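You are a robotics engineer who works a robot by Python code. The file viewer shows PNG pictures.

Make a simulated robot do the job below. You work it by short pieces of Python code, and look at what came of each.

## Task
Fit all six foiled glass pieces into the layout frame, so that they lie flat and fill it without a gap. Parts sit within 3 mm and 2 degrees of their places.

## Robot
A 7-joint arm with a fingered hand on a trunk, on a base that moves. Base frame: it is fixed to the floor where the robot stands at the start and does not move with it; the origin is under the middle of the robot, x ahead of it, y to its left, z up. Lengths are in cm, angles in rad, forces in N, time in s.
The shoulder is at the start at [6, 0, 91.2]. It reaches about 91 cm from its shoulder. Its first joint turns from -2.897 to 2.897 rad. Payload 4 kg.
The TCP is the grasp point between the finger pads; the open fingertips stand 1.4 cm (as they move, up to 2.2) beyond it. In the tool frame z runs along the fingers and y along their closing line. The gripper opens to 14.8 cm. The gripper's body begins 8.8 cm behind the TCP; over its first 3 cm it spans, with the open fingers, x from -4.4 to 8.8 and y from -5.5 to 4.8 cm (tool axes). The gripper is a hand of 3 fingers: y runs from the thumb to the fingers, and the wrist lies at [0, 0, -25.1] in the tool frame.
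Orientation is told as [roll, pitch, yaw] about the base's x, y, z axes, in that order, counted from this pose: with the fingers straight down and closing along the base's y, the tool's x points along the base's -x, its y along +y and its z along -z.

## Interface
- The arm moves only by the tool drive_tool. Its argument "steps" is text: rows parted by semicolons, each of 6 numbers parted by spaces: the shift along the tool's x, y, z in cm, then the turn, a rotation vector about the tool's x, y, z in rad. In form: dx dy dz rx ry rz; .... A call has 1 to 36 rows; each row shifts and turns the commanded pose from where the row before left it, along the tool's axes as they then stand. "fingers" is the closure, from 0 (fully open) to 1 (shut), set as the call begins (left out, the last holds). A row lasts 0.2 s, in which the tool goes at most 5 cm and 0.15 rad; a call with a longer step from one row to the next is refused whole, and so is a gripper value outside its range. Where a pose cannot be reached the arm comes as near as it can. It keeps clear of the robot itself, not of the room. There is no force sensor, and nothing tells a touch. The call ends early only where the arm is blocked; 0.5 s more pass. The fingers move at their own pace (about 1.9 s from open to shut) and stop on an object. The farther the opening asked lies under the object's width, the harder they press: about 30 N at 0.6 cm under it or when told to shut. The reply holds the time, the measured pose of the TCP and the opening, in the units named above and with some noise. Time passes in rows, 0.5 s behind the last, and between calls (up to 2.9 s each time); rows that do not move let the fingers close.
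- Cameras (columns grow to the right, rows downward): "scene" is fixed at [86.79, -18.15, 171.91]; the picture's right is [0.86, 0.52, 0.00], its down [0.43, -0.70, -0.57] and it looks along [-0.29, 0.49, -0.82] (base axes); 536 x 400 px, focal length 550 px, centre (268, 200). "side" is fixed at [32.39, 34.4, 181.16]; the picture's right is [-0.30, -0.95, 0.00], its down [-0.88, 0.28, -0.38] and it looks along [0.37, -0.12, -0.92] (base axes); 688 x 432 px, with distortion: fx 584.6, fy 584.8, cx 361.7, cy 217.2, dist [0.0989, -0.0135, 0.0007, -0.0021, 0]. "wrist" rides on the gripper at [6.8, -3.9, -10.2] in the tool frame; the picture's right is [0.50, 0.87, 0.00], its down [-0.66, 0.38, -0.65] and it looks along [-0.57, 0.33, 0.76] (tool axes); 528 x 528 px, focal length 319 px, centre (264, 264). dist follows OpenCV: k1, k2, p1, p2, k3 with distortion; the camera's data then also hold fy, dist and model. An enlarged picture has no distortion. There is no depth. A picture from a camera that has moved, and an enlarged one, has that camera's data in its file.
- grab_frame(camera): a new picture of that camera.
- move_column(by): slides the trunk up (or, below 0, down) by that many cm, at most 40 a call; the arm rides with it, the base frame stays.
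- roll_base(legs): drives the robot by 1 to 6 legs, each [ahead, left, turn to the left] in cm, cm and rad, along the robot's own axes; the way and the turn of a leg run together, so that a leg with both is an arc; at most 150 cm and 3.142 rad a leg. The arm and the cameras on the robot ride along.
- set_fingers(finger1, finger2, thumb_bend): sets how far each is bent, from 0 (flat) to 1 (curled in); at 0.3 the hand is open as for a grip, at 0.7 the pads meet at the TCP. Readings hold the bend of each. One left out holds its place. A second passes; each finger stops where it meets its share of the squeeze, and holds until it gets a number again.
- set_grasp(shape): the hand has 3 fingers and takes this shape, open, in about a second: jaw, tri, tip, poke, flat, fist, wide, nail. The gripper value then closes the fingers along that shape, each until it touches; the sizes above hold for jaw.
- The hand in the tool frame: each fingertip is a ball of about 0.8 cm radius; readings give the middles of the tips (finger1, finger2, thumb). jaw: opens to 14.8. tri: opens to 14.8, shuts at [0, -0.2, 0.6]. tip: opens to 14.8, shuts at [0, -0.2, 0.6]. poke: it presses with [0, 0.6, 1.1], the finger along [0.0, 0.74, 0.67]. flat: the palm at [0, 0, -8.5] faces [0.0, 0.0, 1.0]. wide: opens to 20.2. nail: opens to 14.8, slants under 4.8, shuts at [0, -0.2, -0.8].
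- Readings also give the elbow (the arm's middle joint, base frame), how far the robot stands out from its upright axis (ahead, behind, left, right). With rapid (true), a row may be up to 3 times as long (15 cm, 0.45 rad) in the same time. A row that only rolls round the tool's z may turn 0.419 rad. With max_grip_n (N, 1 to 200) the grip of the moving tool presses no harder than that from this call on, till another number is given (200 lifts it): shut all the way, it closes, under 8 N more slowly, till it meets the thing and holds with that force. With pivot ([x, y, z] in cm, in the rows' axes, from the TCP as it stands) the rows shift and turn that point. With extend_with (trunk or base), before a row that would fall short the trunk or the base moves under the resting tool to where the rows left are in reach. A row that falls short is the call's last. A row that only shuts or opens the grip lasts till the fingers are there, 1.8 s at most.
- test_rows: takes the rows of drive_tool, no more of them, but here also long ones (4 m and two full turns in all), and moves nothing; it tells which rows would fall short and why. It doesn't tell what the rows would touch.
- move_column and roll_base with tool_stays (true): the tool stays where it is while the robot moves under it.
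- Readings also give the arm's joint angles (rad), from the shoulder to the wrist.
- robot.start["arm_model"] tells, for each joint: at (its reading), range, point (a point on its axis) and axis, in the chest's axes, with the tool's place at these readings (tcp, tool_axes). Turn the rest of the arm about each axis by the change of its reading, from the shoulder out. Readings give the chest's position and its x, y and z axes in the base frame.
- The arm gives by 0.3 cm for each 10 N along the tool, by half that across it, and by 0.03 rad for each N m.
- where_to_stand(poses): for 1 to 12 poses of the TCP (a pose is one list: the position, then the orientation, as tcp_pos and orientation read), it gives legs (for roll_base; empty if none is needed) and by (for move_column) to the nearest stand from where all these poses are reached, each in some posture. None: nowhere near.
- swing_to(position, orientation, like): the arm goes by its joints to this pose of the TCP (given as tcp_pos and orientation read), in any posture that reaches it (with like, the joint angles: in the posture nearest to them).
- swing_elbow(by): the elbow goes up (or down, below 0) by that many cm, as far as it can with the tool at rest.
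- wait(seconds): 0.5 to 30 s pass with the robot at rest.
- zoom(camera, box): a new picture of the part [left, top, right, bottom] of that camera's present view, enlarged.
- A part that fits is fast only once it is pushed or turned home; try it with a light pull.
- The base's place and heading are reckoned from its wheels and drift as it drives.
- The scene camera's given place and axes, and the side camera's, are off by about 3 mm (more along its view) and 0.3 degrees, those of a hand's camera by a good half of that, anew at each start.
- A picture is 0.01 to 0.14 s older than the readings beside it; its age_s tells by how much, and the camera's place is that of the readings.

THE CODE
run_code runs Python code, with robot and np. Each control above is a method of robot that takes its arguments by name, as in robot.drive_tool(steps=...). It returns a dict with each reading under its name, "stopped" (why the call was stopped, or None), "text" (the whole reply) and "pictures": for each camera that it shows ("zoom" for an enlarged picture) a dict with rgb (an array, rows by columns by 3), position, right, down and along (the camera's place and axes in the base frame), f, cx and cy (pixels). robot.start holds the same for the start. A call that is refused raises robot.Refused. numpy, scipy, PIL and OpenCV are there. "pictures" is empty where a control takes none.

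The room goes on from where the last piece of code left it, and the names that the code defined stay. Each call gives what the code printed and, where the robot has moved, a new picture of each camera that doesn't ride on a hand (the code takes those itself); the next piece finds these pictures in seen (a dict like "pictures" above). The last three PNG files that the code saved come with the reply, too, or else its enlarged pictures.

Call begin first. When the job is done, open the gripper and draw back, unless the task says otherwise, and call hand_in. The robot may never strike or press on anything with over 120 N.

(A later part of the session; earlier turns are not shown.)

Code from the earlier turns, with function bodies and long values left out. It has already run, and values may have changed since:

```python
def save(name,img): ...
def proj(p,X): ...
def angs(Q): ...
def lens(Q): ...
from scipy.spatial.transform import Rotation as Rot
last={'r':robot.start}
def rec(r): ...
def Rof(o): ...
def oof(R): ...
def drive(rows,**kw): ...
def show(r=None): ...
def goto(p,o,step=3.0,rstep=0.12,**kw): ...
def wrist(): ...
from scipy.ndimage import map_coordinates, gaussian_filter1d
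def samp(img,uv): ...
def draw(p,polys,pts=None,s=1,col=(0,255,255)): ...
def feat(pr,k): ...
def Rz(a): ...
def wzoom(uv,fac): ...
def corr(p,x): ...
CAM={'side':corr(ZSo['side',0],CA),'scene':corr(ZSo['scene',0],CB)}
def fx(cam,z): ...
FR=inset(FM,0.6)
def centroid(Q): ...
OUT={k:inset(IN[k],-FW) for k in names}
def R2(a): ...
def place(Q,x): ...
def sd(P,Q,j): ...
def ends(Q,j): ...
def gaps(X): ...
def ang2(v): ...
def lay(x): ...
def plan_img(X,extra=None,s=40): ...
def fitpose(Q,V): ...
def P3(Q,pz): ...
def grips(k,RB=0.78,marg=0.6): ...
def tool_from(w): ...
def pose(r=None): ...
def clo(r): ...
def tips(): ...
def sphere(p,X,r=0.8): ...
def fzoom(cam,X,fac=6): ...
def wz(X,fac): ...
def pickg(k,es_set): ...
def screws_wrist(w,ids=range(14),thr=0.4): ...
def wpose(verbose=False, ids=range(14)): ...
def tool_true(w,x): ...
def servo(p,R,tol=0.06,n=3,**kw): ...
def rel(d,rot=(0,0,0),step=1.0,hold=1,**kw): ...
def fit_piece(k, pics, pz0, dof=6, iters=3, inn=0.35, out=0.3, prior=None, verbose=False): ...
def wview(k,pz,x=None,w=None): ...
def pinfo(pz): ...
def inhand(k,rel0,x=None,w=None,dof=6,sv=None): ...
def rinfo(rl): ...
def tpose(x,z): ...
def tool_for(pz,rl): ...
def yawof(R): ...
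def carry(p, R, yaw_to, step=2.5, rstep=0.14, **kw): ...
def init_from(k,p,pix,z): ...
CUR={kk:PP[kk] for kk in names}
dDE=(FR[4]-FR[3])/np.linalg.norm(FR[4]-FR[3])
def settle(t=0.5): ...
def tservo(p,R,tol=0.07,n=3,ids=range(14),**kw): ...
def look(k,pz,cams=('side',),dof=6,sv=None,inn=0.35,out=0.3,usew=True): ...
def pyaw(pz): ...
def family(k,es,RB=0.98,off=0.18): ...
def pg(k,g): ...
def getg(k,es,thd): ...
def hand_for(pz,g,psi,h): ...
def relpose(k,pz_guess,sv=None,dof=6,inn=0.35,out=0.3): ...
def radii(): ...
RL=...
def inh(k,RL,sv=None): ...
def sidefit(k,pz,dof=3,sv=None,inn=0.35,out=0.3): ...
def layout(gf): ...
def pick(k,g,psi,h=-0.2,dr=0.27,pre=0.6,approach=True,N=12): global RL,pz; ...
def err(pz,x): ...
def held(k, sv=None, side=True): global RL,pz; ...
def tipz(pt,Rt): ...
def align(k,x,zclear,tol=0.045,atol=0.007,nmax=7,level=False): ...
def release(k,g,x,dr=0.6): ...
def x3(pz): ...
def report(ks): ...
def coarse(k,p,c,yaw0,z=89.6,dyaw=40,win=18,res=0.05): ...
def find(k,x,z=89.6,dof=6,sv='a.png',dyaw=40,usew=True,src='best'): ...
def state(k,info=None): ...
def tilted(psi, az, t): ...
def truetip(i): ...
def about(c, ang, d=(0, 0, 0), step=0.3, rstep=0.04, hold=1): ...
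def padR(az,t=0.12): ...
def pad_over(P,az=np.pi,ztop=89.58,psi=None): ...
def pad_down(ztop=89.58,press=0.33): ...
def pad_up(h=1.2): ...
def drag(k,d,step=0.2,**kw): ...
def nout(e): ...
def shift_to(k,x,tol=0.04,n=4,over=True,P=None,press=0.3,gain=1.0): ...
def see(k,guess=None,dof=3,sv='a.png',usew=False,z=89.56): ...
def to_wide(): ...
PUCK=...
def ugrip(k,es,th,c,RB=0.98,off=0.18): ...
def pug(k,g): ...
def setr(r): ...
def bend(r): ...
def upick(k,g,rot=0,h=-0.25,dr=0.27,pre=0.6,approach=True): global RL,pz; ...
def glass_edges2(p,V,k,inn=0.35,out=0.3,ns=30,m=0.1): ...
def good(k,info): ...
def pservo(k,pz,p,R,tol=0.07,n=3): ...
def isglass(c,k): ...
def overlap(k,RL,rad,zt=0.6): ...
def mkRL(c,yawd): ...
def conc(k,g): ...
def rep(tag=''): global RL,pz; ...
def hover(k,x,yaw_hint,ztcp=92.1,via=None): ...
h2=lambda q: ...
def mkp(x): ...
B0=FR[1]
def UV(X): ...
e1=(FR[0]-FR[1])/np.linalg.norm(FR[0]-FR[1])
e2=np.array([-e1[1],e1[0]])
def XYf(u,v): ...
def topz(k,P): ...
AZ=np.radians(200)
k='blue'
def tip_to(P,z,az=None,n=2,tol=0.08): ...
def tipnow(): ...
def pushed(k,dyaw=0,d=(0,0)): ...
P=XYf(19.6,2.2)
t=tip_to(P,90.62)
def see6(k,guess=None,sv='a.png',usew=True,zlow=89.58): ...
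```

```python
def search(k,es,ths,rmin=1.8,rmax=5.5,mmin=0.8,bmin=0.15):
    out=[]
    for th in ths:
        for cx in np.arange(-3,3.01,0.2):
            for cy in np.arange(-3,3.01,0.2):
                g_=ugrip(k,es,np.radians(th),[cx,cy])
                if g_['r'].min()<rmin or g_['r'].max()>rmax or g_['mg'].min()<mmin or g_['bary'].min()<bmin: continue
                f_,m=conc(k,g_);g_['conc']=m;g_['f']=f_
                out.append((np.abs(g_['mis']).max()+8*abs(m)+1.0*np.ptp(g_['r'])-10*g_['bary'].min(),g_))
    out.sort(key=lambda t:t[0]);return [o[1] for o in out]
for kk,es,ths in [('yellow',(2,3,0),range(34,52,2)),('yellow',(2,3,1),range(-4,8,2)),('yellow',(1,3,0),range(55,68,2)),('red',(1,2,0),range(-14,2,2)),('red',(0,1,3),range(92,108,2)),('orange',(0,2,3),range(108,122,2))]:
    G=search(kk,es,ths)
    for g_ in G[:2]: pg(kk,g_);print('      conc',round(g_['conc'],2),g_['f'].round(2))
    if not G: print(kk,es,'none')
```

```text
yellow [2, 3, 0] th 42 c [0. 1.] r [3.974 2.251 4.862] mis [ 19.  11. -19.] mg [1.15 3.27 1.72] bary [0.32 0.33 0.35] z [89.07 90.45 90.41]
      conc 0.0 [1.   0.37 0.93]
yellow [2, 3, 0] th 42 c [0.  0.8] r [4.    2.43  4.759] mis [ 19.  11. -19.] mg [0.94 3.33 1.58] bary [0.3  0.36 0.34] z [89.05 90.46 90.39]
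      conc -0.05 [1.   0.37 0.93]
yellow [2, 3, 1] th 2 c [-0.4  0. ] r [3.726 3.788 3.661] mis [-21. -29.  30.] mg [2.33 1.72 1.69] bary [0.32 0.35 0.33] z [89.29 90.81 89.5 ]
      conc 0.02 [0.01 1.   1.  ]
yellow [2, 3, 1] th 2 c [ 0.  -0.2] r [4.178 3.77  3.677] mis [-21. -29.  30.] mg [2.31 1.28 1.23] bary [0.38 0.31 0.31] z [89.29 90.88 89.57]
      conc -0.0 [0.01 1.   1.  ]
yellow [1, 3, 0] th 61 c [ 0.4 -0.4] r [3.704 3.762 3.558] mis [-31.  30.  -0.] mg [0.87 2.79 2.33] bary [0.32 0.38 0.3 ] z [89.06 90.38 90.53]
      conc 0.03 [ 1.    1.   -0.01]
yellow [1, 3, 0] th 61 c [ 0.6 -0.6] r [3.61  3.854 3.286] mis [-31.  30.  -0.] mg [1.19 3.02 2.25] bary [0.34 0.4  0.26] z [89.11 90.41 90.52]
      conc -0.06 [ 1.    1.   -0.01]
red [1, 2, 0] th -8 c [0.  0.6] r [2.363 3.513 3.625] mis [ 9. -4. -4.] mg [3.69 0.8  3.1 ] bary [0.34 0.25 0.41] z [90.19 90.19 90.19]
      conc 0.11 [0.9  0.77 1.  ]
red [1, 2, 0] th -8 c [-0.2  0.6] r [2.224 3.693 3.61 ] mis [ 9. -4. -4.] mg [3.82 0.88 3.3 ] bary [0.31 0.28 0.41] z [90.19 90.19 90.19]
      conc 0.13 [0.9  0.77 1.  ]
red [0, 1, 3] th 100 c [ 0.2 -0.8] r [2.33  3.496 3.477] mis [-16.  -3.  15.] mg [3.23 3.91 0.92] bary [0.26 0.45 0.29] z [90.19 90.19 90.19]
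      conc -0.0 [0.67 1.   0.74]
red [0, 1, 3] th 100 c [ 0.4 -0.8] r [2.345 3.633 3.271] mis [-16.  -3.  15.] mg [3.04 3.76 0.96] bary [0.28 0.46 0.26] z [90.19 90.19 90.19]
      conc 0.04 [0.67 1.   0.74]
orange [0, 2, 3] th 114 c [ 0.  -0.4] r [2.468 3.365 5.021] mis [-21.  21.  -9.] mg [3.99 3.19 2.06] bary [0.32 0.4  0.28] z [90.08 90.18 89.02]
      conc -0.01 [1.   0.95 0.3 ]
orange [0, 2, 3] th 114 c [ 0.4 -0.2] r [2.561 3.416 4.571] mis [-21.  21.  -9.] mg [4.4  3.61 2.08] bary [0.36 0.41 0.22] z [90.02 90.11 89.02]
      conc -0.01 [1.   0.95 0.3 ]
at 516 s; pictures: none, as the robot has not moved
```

```python
import inspect
def glass_edges2(p,V,k,inn=0.35,out=0.3,ns=30,m=0.1):
    img=p['rgb'];uv=proj(p,V);cen=uv.mean(0);sc=p['f']/np.linalg.norm(V.mean(0)-p['position']);res=[]
    H,W=img.shape[:2];st=max(0.25,sc*0.008);fr=0.6 if k=='yellow' else 0.35
    for i in range(len(V)):
        a,b=uv[i],uv[(i+1)%len(V)];d=(b-a)/np.linalg.norm(b-a);n=np.array([d[1],-d[0]])
        if n@((a+b)/2-cen)<0:n=-n
        ts=np.arange(-inn*sc-2,out*sc+4,st);pts=[]
        q=a+np.linspace(m,1-m,ns)[:,None]*(b-a)
        G=q[:,None,None,:]+np.array([-1,0,1])[None,:,None,None]*d+ts[None,None,:,None]*n
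        PR=samp(img,G).mean(1)
        for qq,pr in zip(q,PR):
            if not(6<qq[0]<W-6 and 6<qq[1]<H-6): continue
            g=np.gradient(gaussian_filter1d(feat(pr,k),3))
            if g.max()<0.4: continue
            j=np.argmax(g>max(fr*g.max(),0.4))
            while j<len(g)-1 and g[j+1]>g[j]: j+=1
            if not 0<j<len(g)-1: continue
            ji=max(0,j-int(max(3.5,0.08*sc)/st));jo=min(len(g),j+int(max(4,0.13*sc)/st)+1)
            if not isglass(pr[ji],k): continue
            co=pr[j:jo]
            if not((co[:,0]>1.35*co[:,1])&(co[:,0]>1.3*co[:,2])).any(): continue
            o=0.5*(g[j-1]-g[j+1])/(g[j-1]-2*g[j]+g[j+1]+1e-9)
            pts.append(qq+(ts[j]+o*st)*n)
        res.append(np.array(pts).reshape(-1,2))
    return res
k='yellow'
rel([0,0,4],step=1.5);rec(robot.set_grasp(shape='jaw'))
V=P3(OUT[k],CUR[k]);print(V)
dpu=PUCK[k]-CUR[k][1][:2];print(dpu,np.linalg.norm(dpu));dpu=dpu/np.linalg.norm(dpu);yaw=ang2(dpu)-np.pi/2
ps=np.r_[V[2,:2]-dpu*(0.89-0.08+0.45),90.44];Rt=Rof([0,0,yaw])
carry(ps+[0,0,4],Rt,yaw,fingers=clo(1.6));settle()
w,x,n=wpose(True,ids=range(18));pz,info=look(k,CUR[k],sv='a.png',dof=4,usew=False);print(pinfo(pz),pinfo(CUR[k]),info)
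print(relpose(k,CUR[k],sv='b.png',dof=4)[1:],radii())
```

```text
[[53.157 39.127 90.871]
 [50.94  34.98  89.938]
 [46.113 37.675 89.127]
 [46.687 42.784 89.787]]
[1.95 0.92] 2.1561307938063528
pnp [17] [0.002] [ 0.108  0.125  0.037 -0.001  0.001  0.001]
c [49.255 38.756 89.95 ] yaw -0.66 deg tilt [-12.58  -5.78] deg c [49.255 38.756 89.95 ] yaw -0.66 deg tilt [-12.58  -5.78] deg {'n': [[0, 0, 0, 0]], 'med': 0.0}
((array([[ 0.976, -0.019, -0.219],
       [-0.004,  0.995, -0.102],
       [ 0.22 ,  0.101,  0.97 ]]), array([49.105, 38.734, 89.806])), {'n': [[17, 13, 23, 12]], 'med': 0.0068}) (array([1.7 , 1.74, 1.73]), array([0.68, 0.6 , 0.64]), 1.73)
at 524 s; pictures: scene, side, a.png, b.png
```

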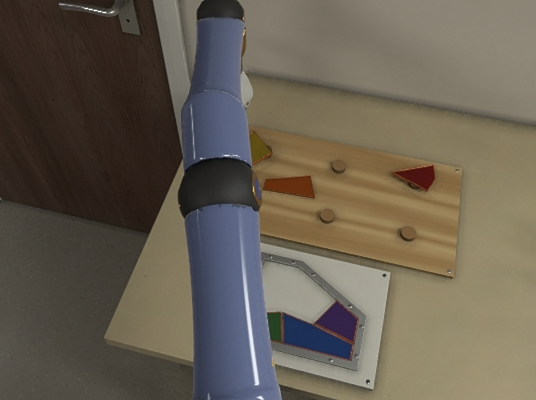

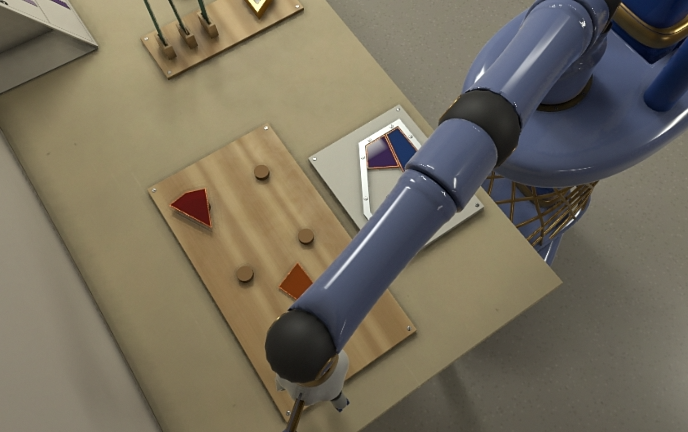

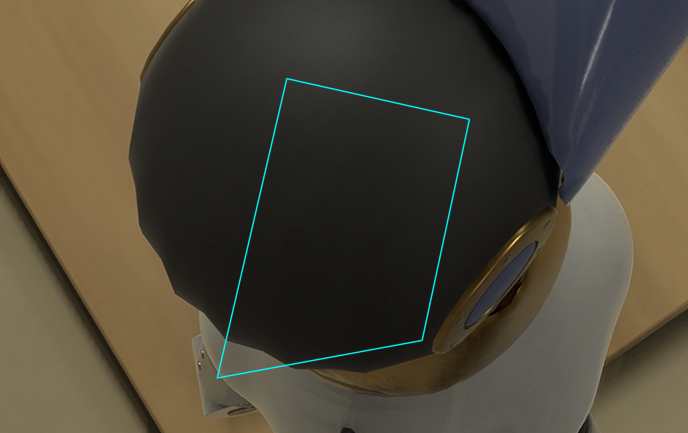

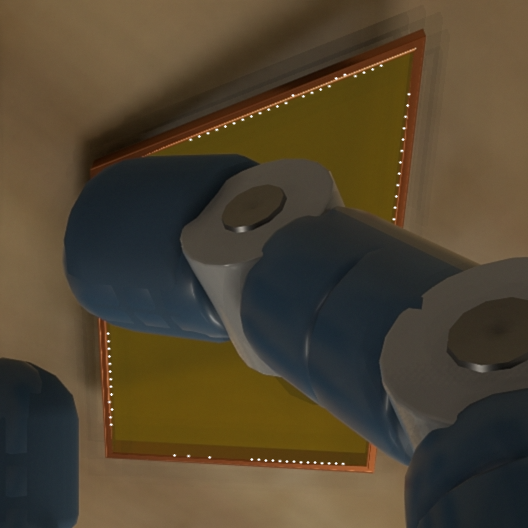

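```python
show();print(pose()[0],ps+[0,0,4],last['r']['chest position'],last['r']['elbow'])
print(last['r']['text'])
rel([0,0,4],step=1.0)
print(pose()[0]);drive([[0]*6]*2,fingers=0.0)
save('c.png',wrist()['rgb'])
a=fzoom('scene',[58,33,89.5],4);b=fzoom('side',[59,34,89.5],4)
save('a.png',a['rgb']);save('b.png',b['rgb'])
```

```text
{'time_s': 524.5, 'tcp_pos': [44.87, 36.86, 94.29], 'orientation': [-0.003, 0.001, -1.127], 'width': 1.73, 'bend': [0.65, 0.65, 0.65], 'fingertips': [[1.44, 0.91, 0.68], [-1.52, 0.85, 0.6], [0.03, -1.73, 0.64]], 'joint angles': [-0.403, 1.21, -0.29, 0.499, 0.276, 1.452, 1.688], 'robot x, y, heading': [85.22, -21.65, 1.866], 'trunk travel left (down, up)': [-54.6, 4.4]}
[44.821 36.832 94.286] [44.974 37.138 94.44 ] [85.22, -21.42, 111.08] [63.08, 9.8, 119.6]
time_s: 524.5
tcp_pos: [44.87, 36.86, 94.29]
orientation: [-0.003, 0.001, -1.127]
width: 1.73
shape: jaw
bend: [0.65, 0.65, 0.65]
fingertips: [[1.44, 0.91, 0.68], [-1.52, 0.85, 0.6], [0.03, -1.73, 0.64]]
joint angles: [-0.403, 1.21, -0.29, 0.499, 0.276, 1.452, 1.688]
elbow: [63.08, 9.8, 119.6]
trunk travel left (down, up): [-54.6, 4.4]
robot x, y, heading: [85.22, -21.65, 1.866]
stands out: [76.4, 32.7, 33.9, 30.3]
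chest position: [85.22, -21.42, 111.08]
chest axes: [[-0.292, 0.9564, -0.0001], [-0.9564, -0.292, -0.0001], [-0.0002, 0.0001, 1.0]]
[44.946 36.906 98.305]
at 528 s; pictures: scene, side, c.png, a.png, b.png
```

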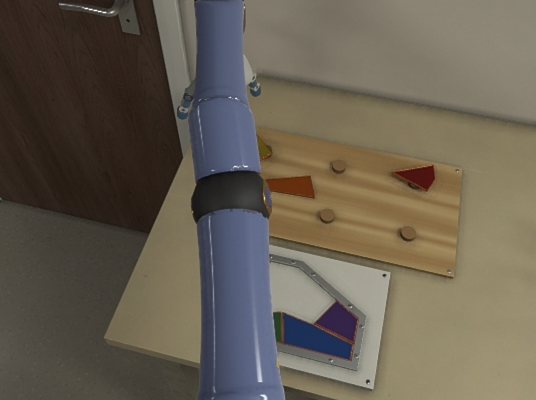

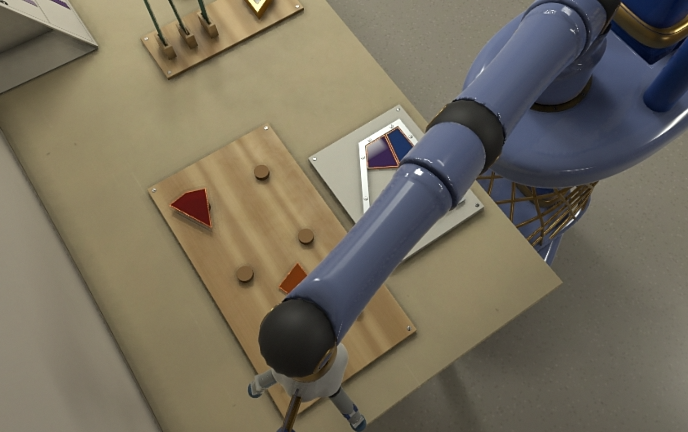

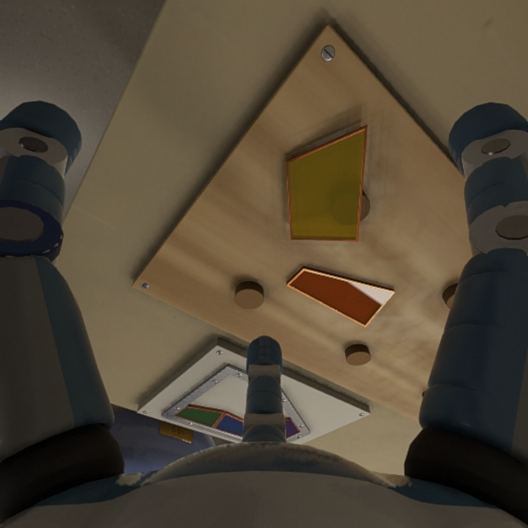

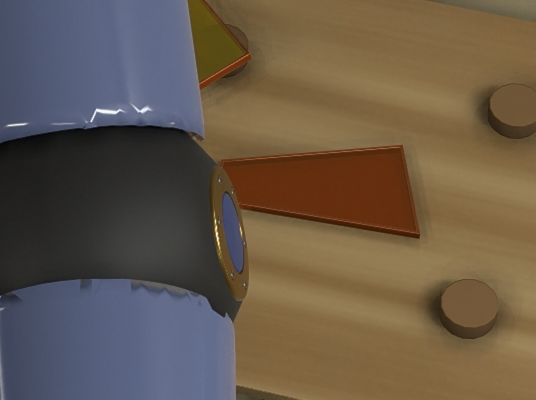

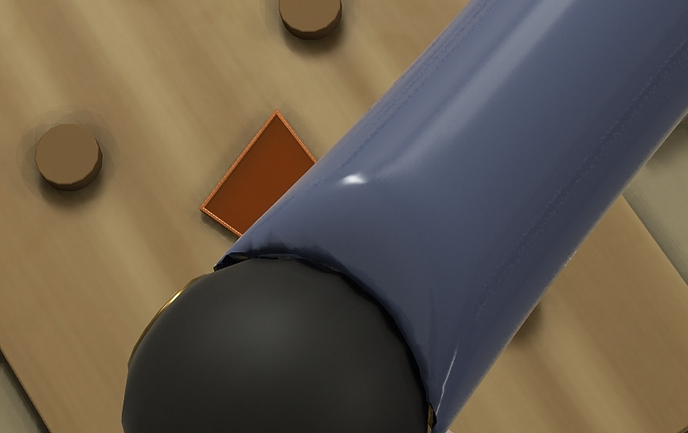

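```python
def path(pts,R,yaw,**kw):
    for q in pts: carry(np.array(q,float),R,yaw,**kw)
path([[56,28,102]],Rof([0,0,0.6]),0.6,step=1.5);settle()
save('b.png',wrist()['rgb'])
path([[92,26,103]],Rof([0,0,2.2]),2.2,step=2.0);settle()
k='orange'
pz,info=find(k,[61,36.5,0.0],z=89.17,dof=3,usew=False,dyaw=40,sv=None)
pz,info=look(k,pz,cams=('side','scene'),dof=6,usew=False,sv='a.png');print(pinfo(pz),info,P3(OUT[k],pz));CUR[k]=pz
for kk in('yellow','red'):
    pz,info=look(kk,CUR[kk],cams=('side','scene'),dof=6,usew=False);print(kk,pinfo(pz),'\n    was',pinfo(CUR[kk]),info)
for kk in('green','purple','blue'): see(kk,sv=None)
```

```text
c [59.533 35.372 89.137] yaw 4.49 deg tilt [ 0.34 -0.39] deg {'n': [[30, 30, 30, 30], [30, 30, 30, 30]], 'med': 0.0036} [[64.625 35.224 89.106]
 [55.405 31.889 89.138]
 [54.596 34.118 89.158]
 [61.448 39.321 89.153]]
yellow c [49.251 38.753 89.976] yaw -0.63 deg tilt [-12.41  -5.78] deg 
    was c [49.255 38.756 89.95 ] yaw -0.66 deg tilt [-12.58  -5.78] deg {'n': [[30, 30, 30, 30], [30, 30, 30, 30]], 'med': 0.0051}
red c [79.122 49.025 90.178] yaw -0.07 deg tilt [-0.4   0.39] deg 
    was c [79.117 49.027 90.189] yaw 0.00 deg tilt [0. 0.] deg {'n': [[30, 30, 30, 30], [30, 30, 30, 30]], 'med': 0.004}
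green c [69.666  9.286 89.56 ] yaw 152.65 deg tilt [0. 0.] deg | off nominal [-0.061 -0.119] (0.13) 0.05 deg | z [89.56 89.56 89.56 89.56] {'n': [[30, 30, 30, 30]], 'med': 0.0075}
purple c [79.292 16.018 89.56 ] yaw -130.26 deg tilt [0. 0.] deg | off nominal [0.074 0.037] (0.08) -0.18 deg | z [89.56 89.56 89.56 89.56] {'n': [[30, 11, 4, 30]], 'med': 0.0029}
blue c [77.173 11.526 89.56 ] yaw -166.13 deg tilt [0. 0.] deg | off nominal [ 0.085 -0.083] (0.12) 0.1 deg | z [89.56 89.56 89.56 89.56 89.56] {'n': [[30, 30, 30, 30, 30]], 'med': 0.0101}
at 538 s; pictures: scene, side, b.png, a.png
```

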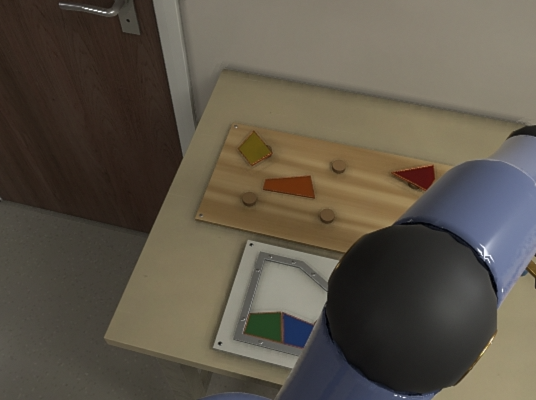

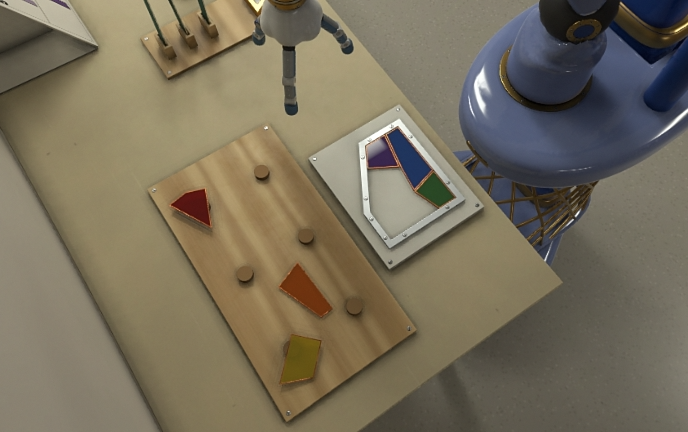

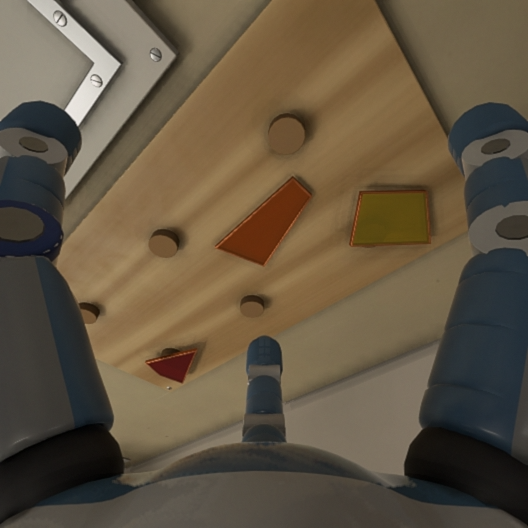

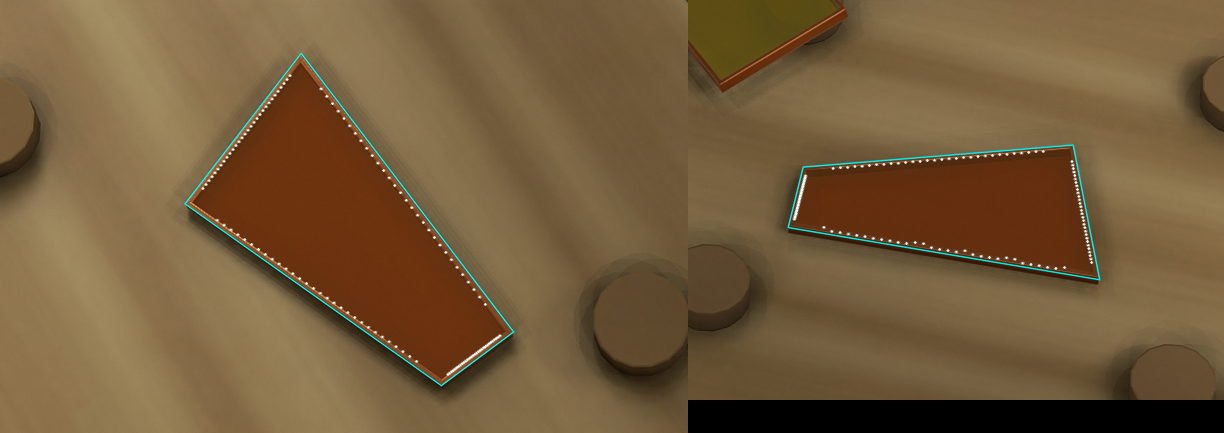

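```python
k='yellow'
pzY,info=look(k,CUR[k],cams=('side','scene'),dof=6,usew=False);CUR[k]=pzY;V=P3(OUT[k],pzY)
dpu=PUCK[k]-CUR[k][1][:2];dpu=dpu/np.linalg.norm(dpu);yaw=ang2(dpu)-np.pi/2
ps=np.r_[V[2,:2]-dpu*(0.89-0.08+0.5),90.46];Rt=Rof([0,0,yaw])
carry(np.array([66,28,101.]),Rof([0,0,0.3]),0.3,step=2.0)
carry(ps+[0,0,6.5],Rt,yaw,step=1.5,fingers=clo(1.6));settle()
def bpose():
    w,x,n=wpose(ids=range(18));return tool_true(w,x)+(n,)
print(bpose()[0],pose()[0])
goto(ps+[0,0,2.5],Rt,step=0.8);print(tservo(ps+[0,0,1.0],Rt,n=2,ids=range(18))[0],ps)
rl,pzm,info=relpose(k,CUR[k],dof=4,sv='a.png');print(info,'tool by piece',pose()[0]+CUR[k][1]-pzm[1])
save('b.png',wrist()['rgb'])
```

```text
[45.04  37.073 97.173] [44.898 37.048 97.228]
[44.964 37.181 91.456] [44.924 37.112 90.46 ]
{'n': [[27, 28, 7, 8]], 'med': 0.0025} tool by piece [44.897 37.182 91.608]
at 551 s; pictures: scene, side, a.png, b.png
```

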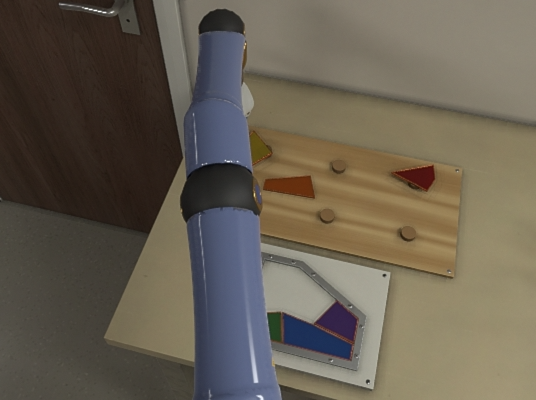

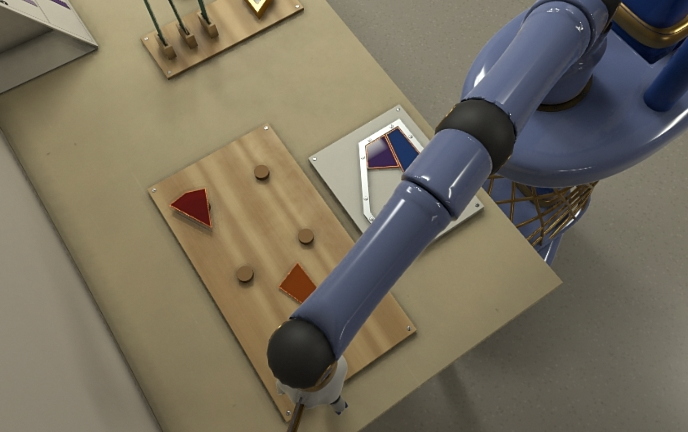

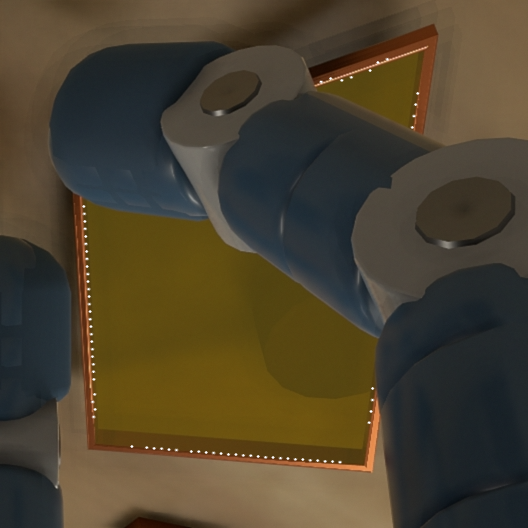

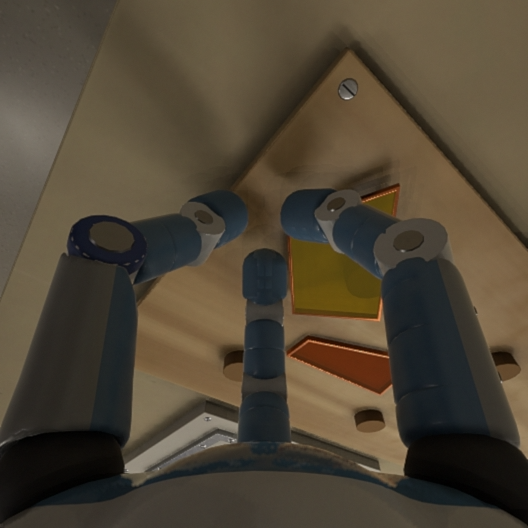

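```python
def wsee(k,guess,sv='a.png',inn=0.55,out=0.5,dof=6):
    w,x,n=wpose(ids=range(18));a=wview(k,guess,x,w);pz,Es,info=fit_piece(k,[a],guess,dof=dof,inn=inn,out=out)
    if sv: save(sv,draw(a,[P3(OUT[k],pz)],np.vstack(Es[0])))
    print(k,pinfo(pz),info,'z',P3(OUT[k],pz)[:,2].round(2),'to puck',(PUCK[k]-pz[1][:2]).round(2),'tool',tool_true(w,x)[0].round(2));return pz
def tiltby(pz,az,a_,d):
    R_=Rot.from_rotvec(np.array([np.sin(az),-np.cos(az),0])*np.radians(a_)).as_matrix();return R_@pz[0],pz[1]+d
rel([0,0,-1.03],step=0.25);pz=wsee(k,CUR[k])
rel([*(dpu*1.0),0],step=0.12);pz=wsee(k,tiltby(pz,ang2(dpu),2,[*(dpu*0.5),0.1]))
rel([*(dpu*0.7),0],step=0.1);pz=wsee(k,tiltby(pz,ang2(dpu),3,[*(dpu*0.65),0.2]),sv='b.png')
```

```text
yellow c [49.197 38.782 90.008] yaw -0.28 deg tilt [-13.01  -5.47] deg {'n': [[28, 30, 4, 2]], 'med': 0.0019} z [90.96 90.04 89.17 89.8 ] to puck [2.01 0.89] tool [44.86 37.08 90.58]
yellow c [49.367 38.89  89.923] yaw -1.80 deg tilt [-14.47  -1.81] deg {'n': [[20, 9, 5, 13]], 'med': 0.0022} z [90.95 90.2  89.07 89.43] to puck [1.84 0.79] tool [45.77 37.62 90.46]
yellow c [49.891 39.173 90.243] yaw -1.28 deg tilt [-18.47 -13.26] deg {'n': [[23, 12, 4, 13]], 'med': 0.009} z [91.65 89.94 88.93 90.31] to puck [1.31 0.5 ] tool [46.46 37.83 90.49]
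at 556 s; pictures: scene, side, a.png, b.png
```

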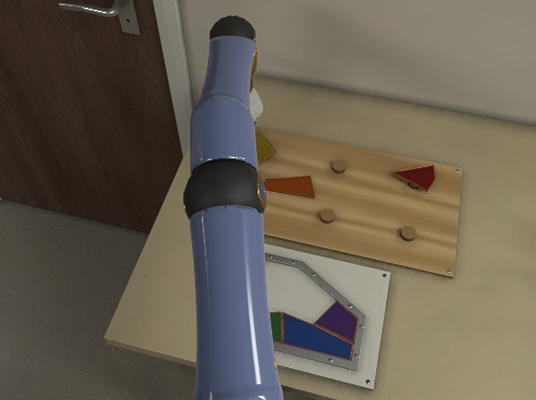

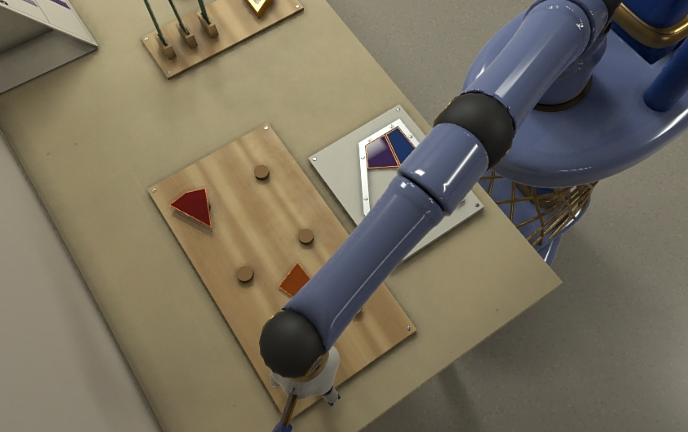

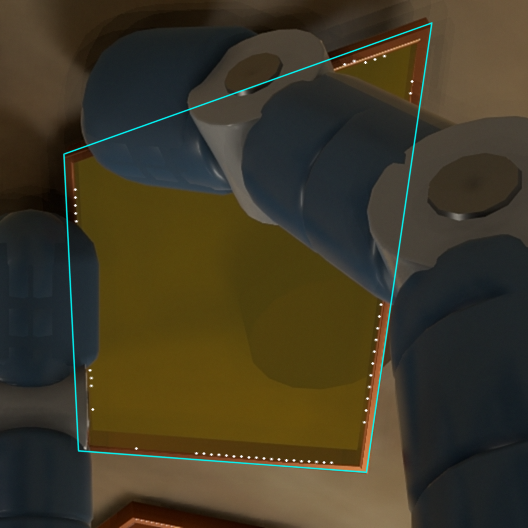

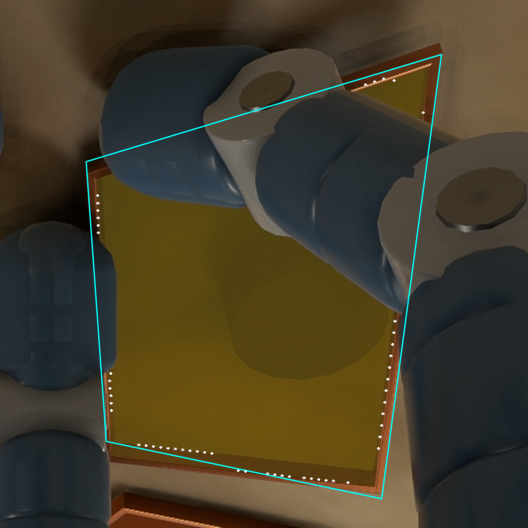

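```python
rel([*(dpu*0.7),0],step=0.1)
save('b.png',wrist()['rgb'])
rel([0,0,1.3],step=0.08)
rel([*(-dpu*0.3),3.0],step=0.7)
drive([[0]*6]*2,fingers=0.3)
carry(np.array([50,37,96.]),Rof([0,0,0.9]),0.9,step=1.5);settle()
w,x,n=wpose(ids=range(18));c=np.r_[PUCK[k]-dpu*0.7,90.17]
pz,s=coarse(k,corr(w,x),c,0.0,90.17,25);print(s)
pz=wsee(k,pz,inn=0.45,out=0.4);save('c.png',w['rgb'])
```

```text
0.9750846006300056
yellow c [50.859 39.667 90.261] yaw 0.22 deg tilt [0.38 0.68] deg {'n': [[30, 30, 30, 30]], 'med': 0.0013} z [90.23 90.29 90.3  90.23] to puck [0.35 0.01] tool [49.95 36.9  95.96]
at 570 s; pictures: scene, side, b.png, a.png, c.png
```

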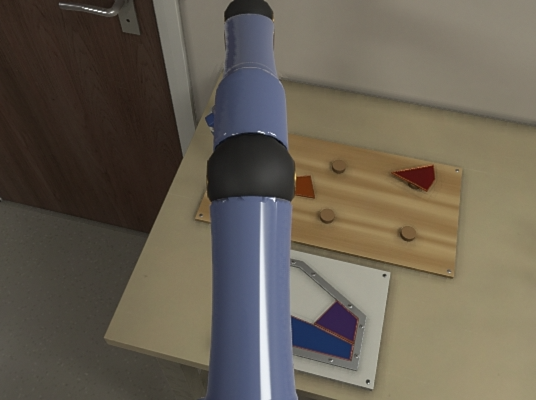

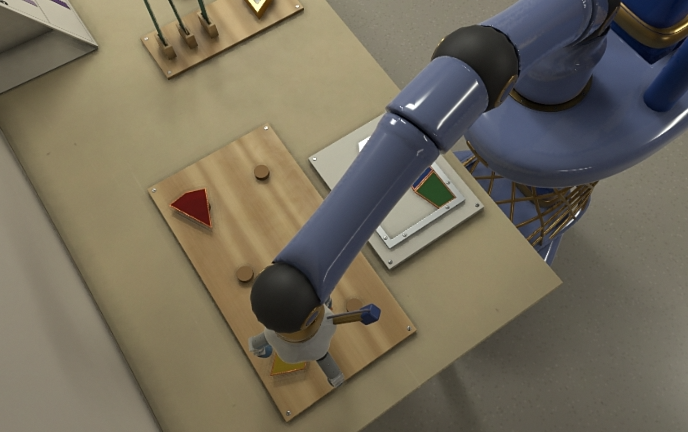

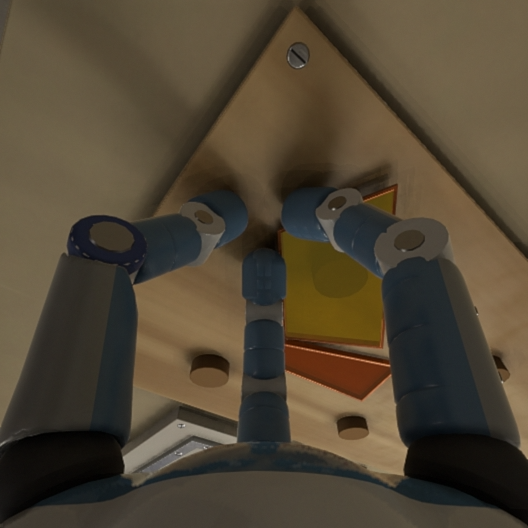

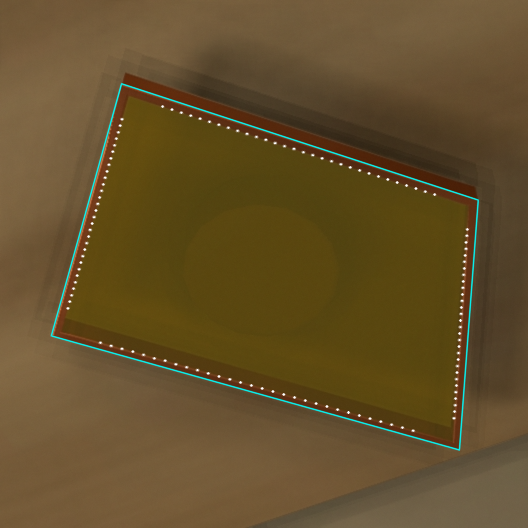

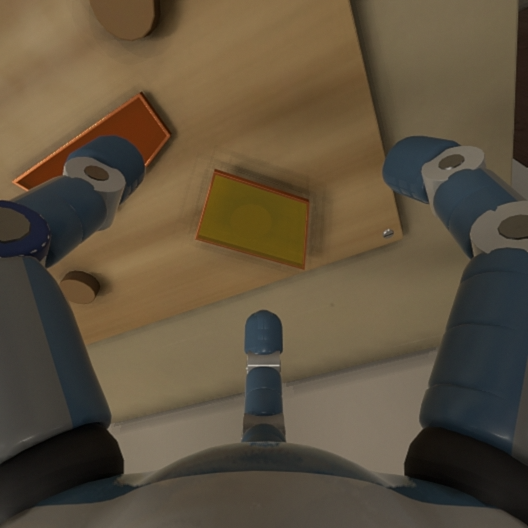

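```python
CUR[k]=(Rz(pyaw(pz)),np.r_[pz[1][:2],90.17])
g=ugrip(k,(2,3,0),np.radians(42),[0,1.0]);pug(k,g)
drive([[0]*6],max_grip_n=20)
rg=upick(k,g,0,h=-0.32,dr=0.6,pre=0.55)
def hs(k,RL):
    f=np.array(last['r']['fingertips']);return ((f-RL[1])@RL[0])[:,2].round(2)
def rep(tag=''):
    global RL,pz
    RL,pz,info=inh(k,RL,'a.png');rr=radii()
    print(tag,last['r']['time_s'],rinfo(RL),'z',pz[1][2].round(2),'rad',rr[0],'h',hs(k,RL),rr[2],'ov',overlap(k,RL,rr[0])[0],'' if good(k,info) else info)
    return good(k,info)
settle(1);rep('wait')
rel([0,0,0.35],step=0.12);rep('lift')
```

```text
yellow [2, 3, 0] th 42 c [0. 1.] r [3.974 2.251 4.862] mis [ 19.  11. -19.] mg [1.15 3.27 1.72] bary [0.32 0.33 0.35] z [89.07 90.45 90.41]
     puck gap [2.14 1.06 1.82]
above (array([-0.094, -0.002,  0.009]), {'n': [[30, 30, 30, 30]], 'med': 0.0051}) (array([4.75, 2.88, 5.4 ]), array([0.58, 0.61, 0.65]), 7.31)
at (array([ 0.017,  0.045, -0.015]), {'n': [[30, 30, 30, 30]], 'med': 0.0063})
pre rel c [-0.724 -0.77  -0.246] yaw -41.96 deg tilt [0.77 0.12] deg {'n': [[30, 30, 30, 30]], 'med': 0.0019} (array([4.75, 2.88, 5.4 ]), array([0.58, 0.61, 0.65]), 7.31)
touch 577.2 rel c [-0.712 -0.765 -0.276] yaw -41.97 deg tilt [0.78 0.11] deg z 90.13 rad [4.15 2.33 5.12] [0.65 0.65 0.52] 6.51 ov [-0.15 -0.13 -0.24] 
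closed 578.4 rel c [-0.846 -0.602 -0.22 ] yaw -41.31 deg tilt [-1.15  0.05] deg z 90.17 rad [3.87 1.96 4.35] [0.68 0.67 0.7 ] 5.72 ov [0.31 0.17 0.3 ] 
planned [3.974 2.251 4.862]
wait 579.4 rel c [-0.866 -0.561 -0.208] yaw -41.16 deg tilt [-1.94  1.15] deg z 90.2 rad [4.04 1.96 4.35] h [-0.39 -0.51 -0.6 ] 5.69 ov [0.19 0.16 0.27] 
lift 580.2 rel c [-0.867 -0.561 -0.206] yaw -41.18 deg tilt [-2.    1.16] deg z 90.53 rad [4.04 1.96 4.35] h [-0.39 -0.52 -0.6 ] 5.69 ov [0.19 0.16 0.27]
at 580 s; pictures: scene, side, b.png, a.png
```

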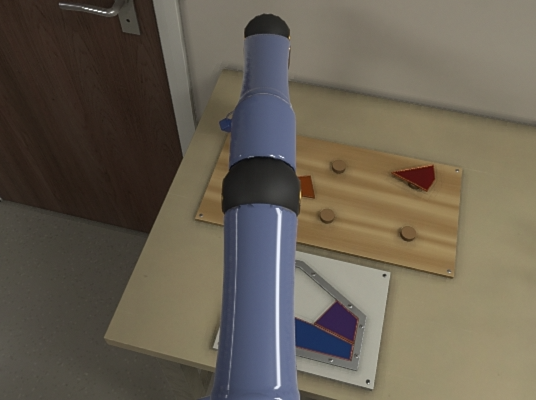

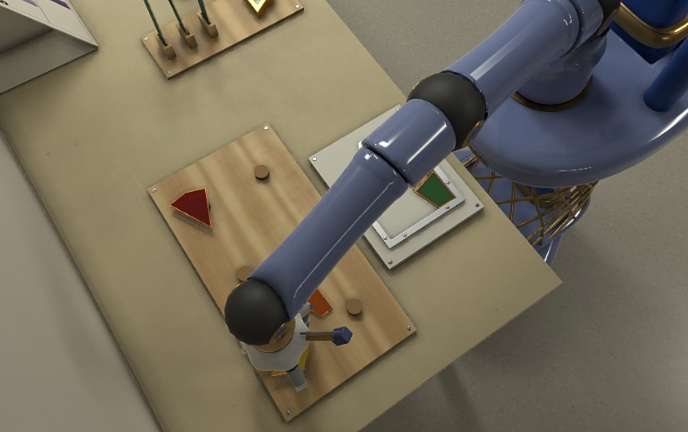

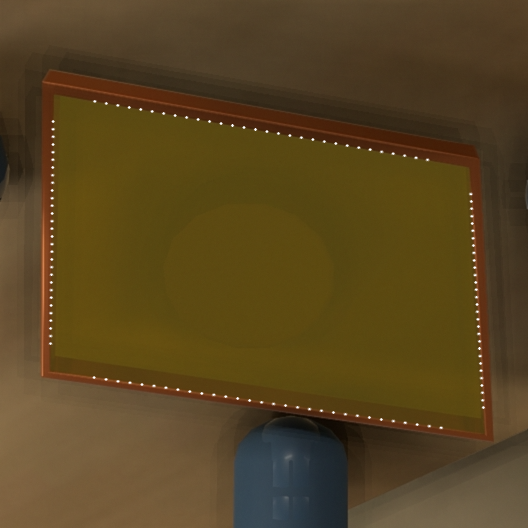

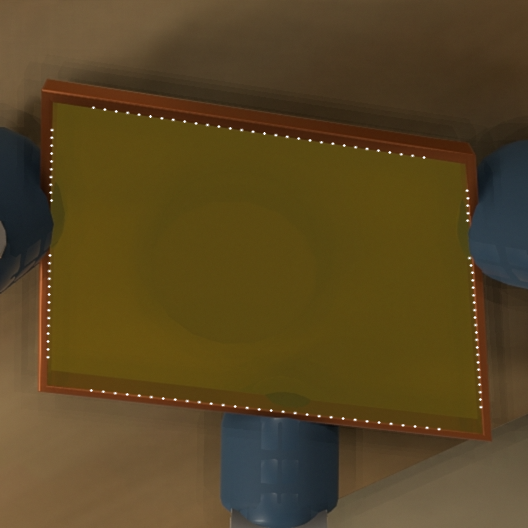

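```python
rel([0,0,0.2],step=0.1)
for a_ in (0.9,-1.8,1.8,-0.9):
    about(pz[1],a_,rstep=0.11,hold=0);ok=rep('turn')
    if not ok or hs(k,RL).max()>-0.15: break
```

```text
turn 583.4 rel c [ 0.815  0.183 -2.139] yaw -17.43 deg tilt [-22.3  -24.74] deg z 88.82 rad [2.56 1.72 4.35] h [2.14 0.65 3.46] 4.54 ov [1.07 1.46 1.06]
at 583 s; pictures: scene, side, a.png
```

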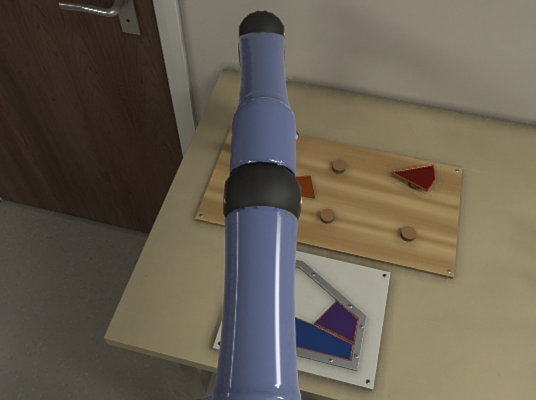

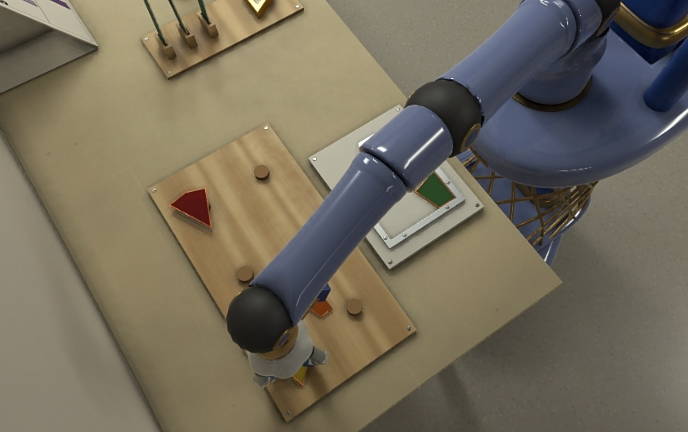

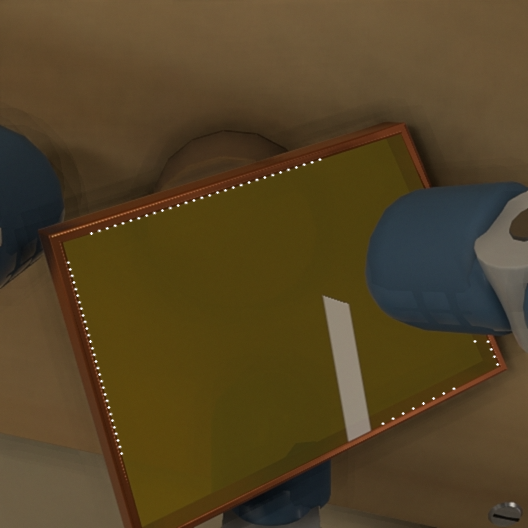

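```python
w,x,n=wpose(True,ids=range(18));pt,Rt=tool_true(w,x);tp=np.array(last['r']['fingertips'])@Rt.T+pt;print(pt,oof(Rt),tp,last['r']['fingertips'],last['r']['bend'])
sW=corr(wzoom((264,250),1.7),x);save('a.png',draw(sW,[sphere(sW,X) for X in tp],s=2))
sA=fzoom('side',[50,40,90.5],5);save('b.png',draw(sA,[sphere(sA,X) for X in tp],s=2))
```

```text
pnp [17] [0.001] [ 0.065 -0.011 -0.015  0.     0.001 -0.   ]
[49.882 40.504 90.967] [0.001 0.003 1.637] [[48.804 38.186 90.554]
 [48.915 41.921 90.304]
 [54.224 40.762 90.262]] [[2.24, 1.23, 0.42], [-1.48, 0.87, 0.66], [0.03, -4.35, 0.7]] [0.61, 0.65, 0.51]
at 583 s; pictures: a.png, b.png
```

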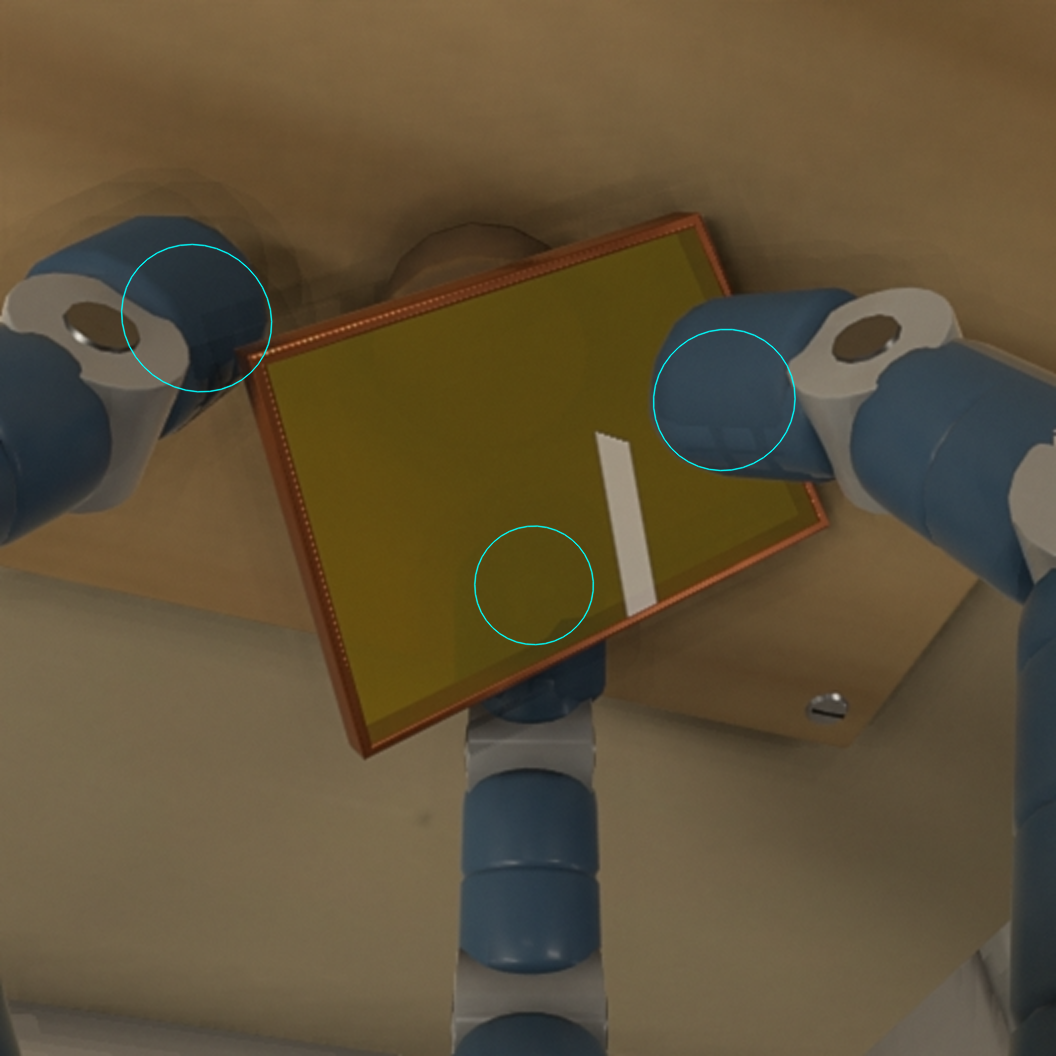

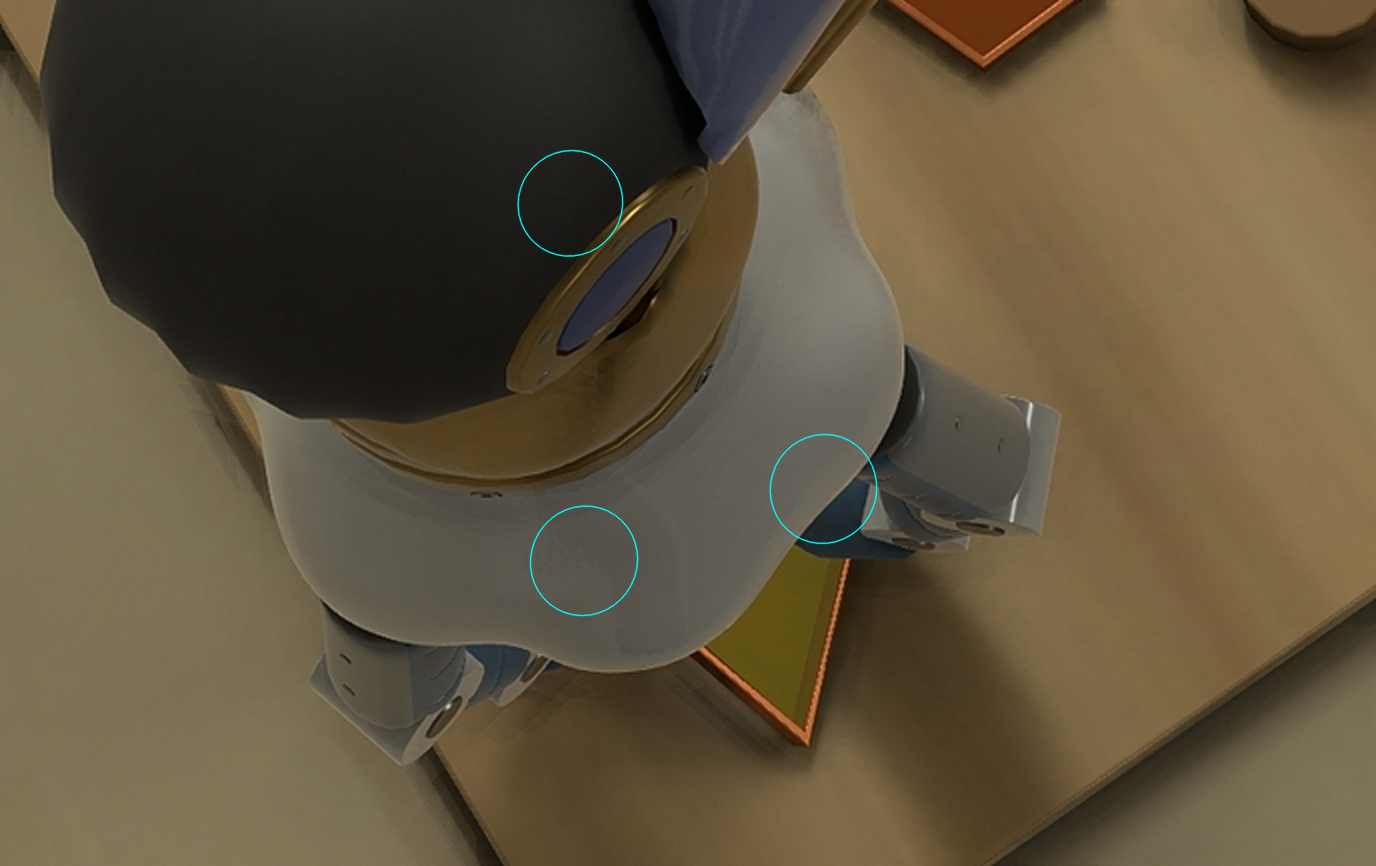

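```python
import inspect
names=[n for n,v in list(globals().items()) if inspect.isfunction(v)]
for k_ in OUT: print(k_, np.round(OUT[k_],2).tolist(), np.round(lens(OUT[k_]),2), np.round(angs(OUT[k_]),1))
for k_ in CUR: print(k_, pinfo(CUR[k_]))
print(PUCK)
print('FR',np.round(FR,2).tolist(), B0,e1,e2,dDE)
X=np.array([51.2,39.7,90.0])
a=fzoom('side',X,6);b=fzoom('scene',X,6);w=wrist()
save('a.png',a['rgb']);save('b.png',b['rgb']);save('c.png',w['rgb'])
```

```text
yellow [[4.0, 0.42], [1.68, -3.78], [-3.23, -1.12], [-2.59, 4.02]] [4.79 5.59 5.18 7.51] [ 89.7  90.6 111.2  68.5]
blue [[5.86, -2.7], [0.75, -2.17], [-6.1, -0.91], [-6.24, 1.79], [4.24, 2.31]] [ 5.14  6.97  2.71 10.49  5.26] [ 66.2 175.5 103.3  89.9 105.1]
red [[2.64, -2.42], [-4.84, -1.86], [1.35, 3.99], [2.9, 0.83]] [7.5  8.52 3.52 3.26] [ 90.3  47.6  72.7 149.4]
green [[3.14, 1.07], [0.7, -3.48], [-3.83, -0.77], [0.69, 3.6]] [5.16 5.29 6.29 3.52] [107.8  87.3  74.8  90. ]
purple [[3.94, -0.98], [-1.04, -3.5], [-3.04, 0.58], [-0.77, 4.0]] [5.59 4.54 4.11 6.86] [ 73.4  89.2 120.5  76.9]
orange [[5.06, -0.55], [-4.39, -3.15], [-5.02, -0.86], [2.22, 3.79]] [9.8  2.37 8.6  5.18] [ 72.1  90.1 107.3  90.6]
yellow c [50.859 39.667 90.17 ] yaw 0.22 deg tilt [0. 0.] deg
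blue c [77.173 11.526 89.56 ] yaw -166.13 deg tilt [0. 0.] deg
red c [79.117 49.027 90.189] yaw 0.00 deg tilt [0. 0.] deg
green c [69.666  9.286 89.56 ] yaw 152.65 deg tilt [0. 0.] deg
purple c [79.292 16.018 89.56 ] yaw -130.26 deg tilt [0. 0.] deg
orange c [59.533 35.372 89.137] yaw 4.49 deg tilt [ 0.34 -0.39] deg
{'blue': array([65.061, 43.824]), 'red': array([78.917, 47.877]), 'yellow': array([51.205, 39.676]), 'orange': array([54.528, 28.592])}
FR [[83.76, 11.24], [67.35, 6.34], [63.44, 19.42], [69.28, 21.16], [81.72, 18.07]] [67.347  6.34 ] [0.958 0.286] [-0.286  0.958] [ 0.971 -0.241]
at 583 s; pictures: a.png, b.png, c.png
```

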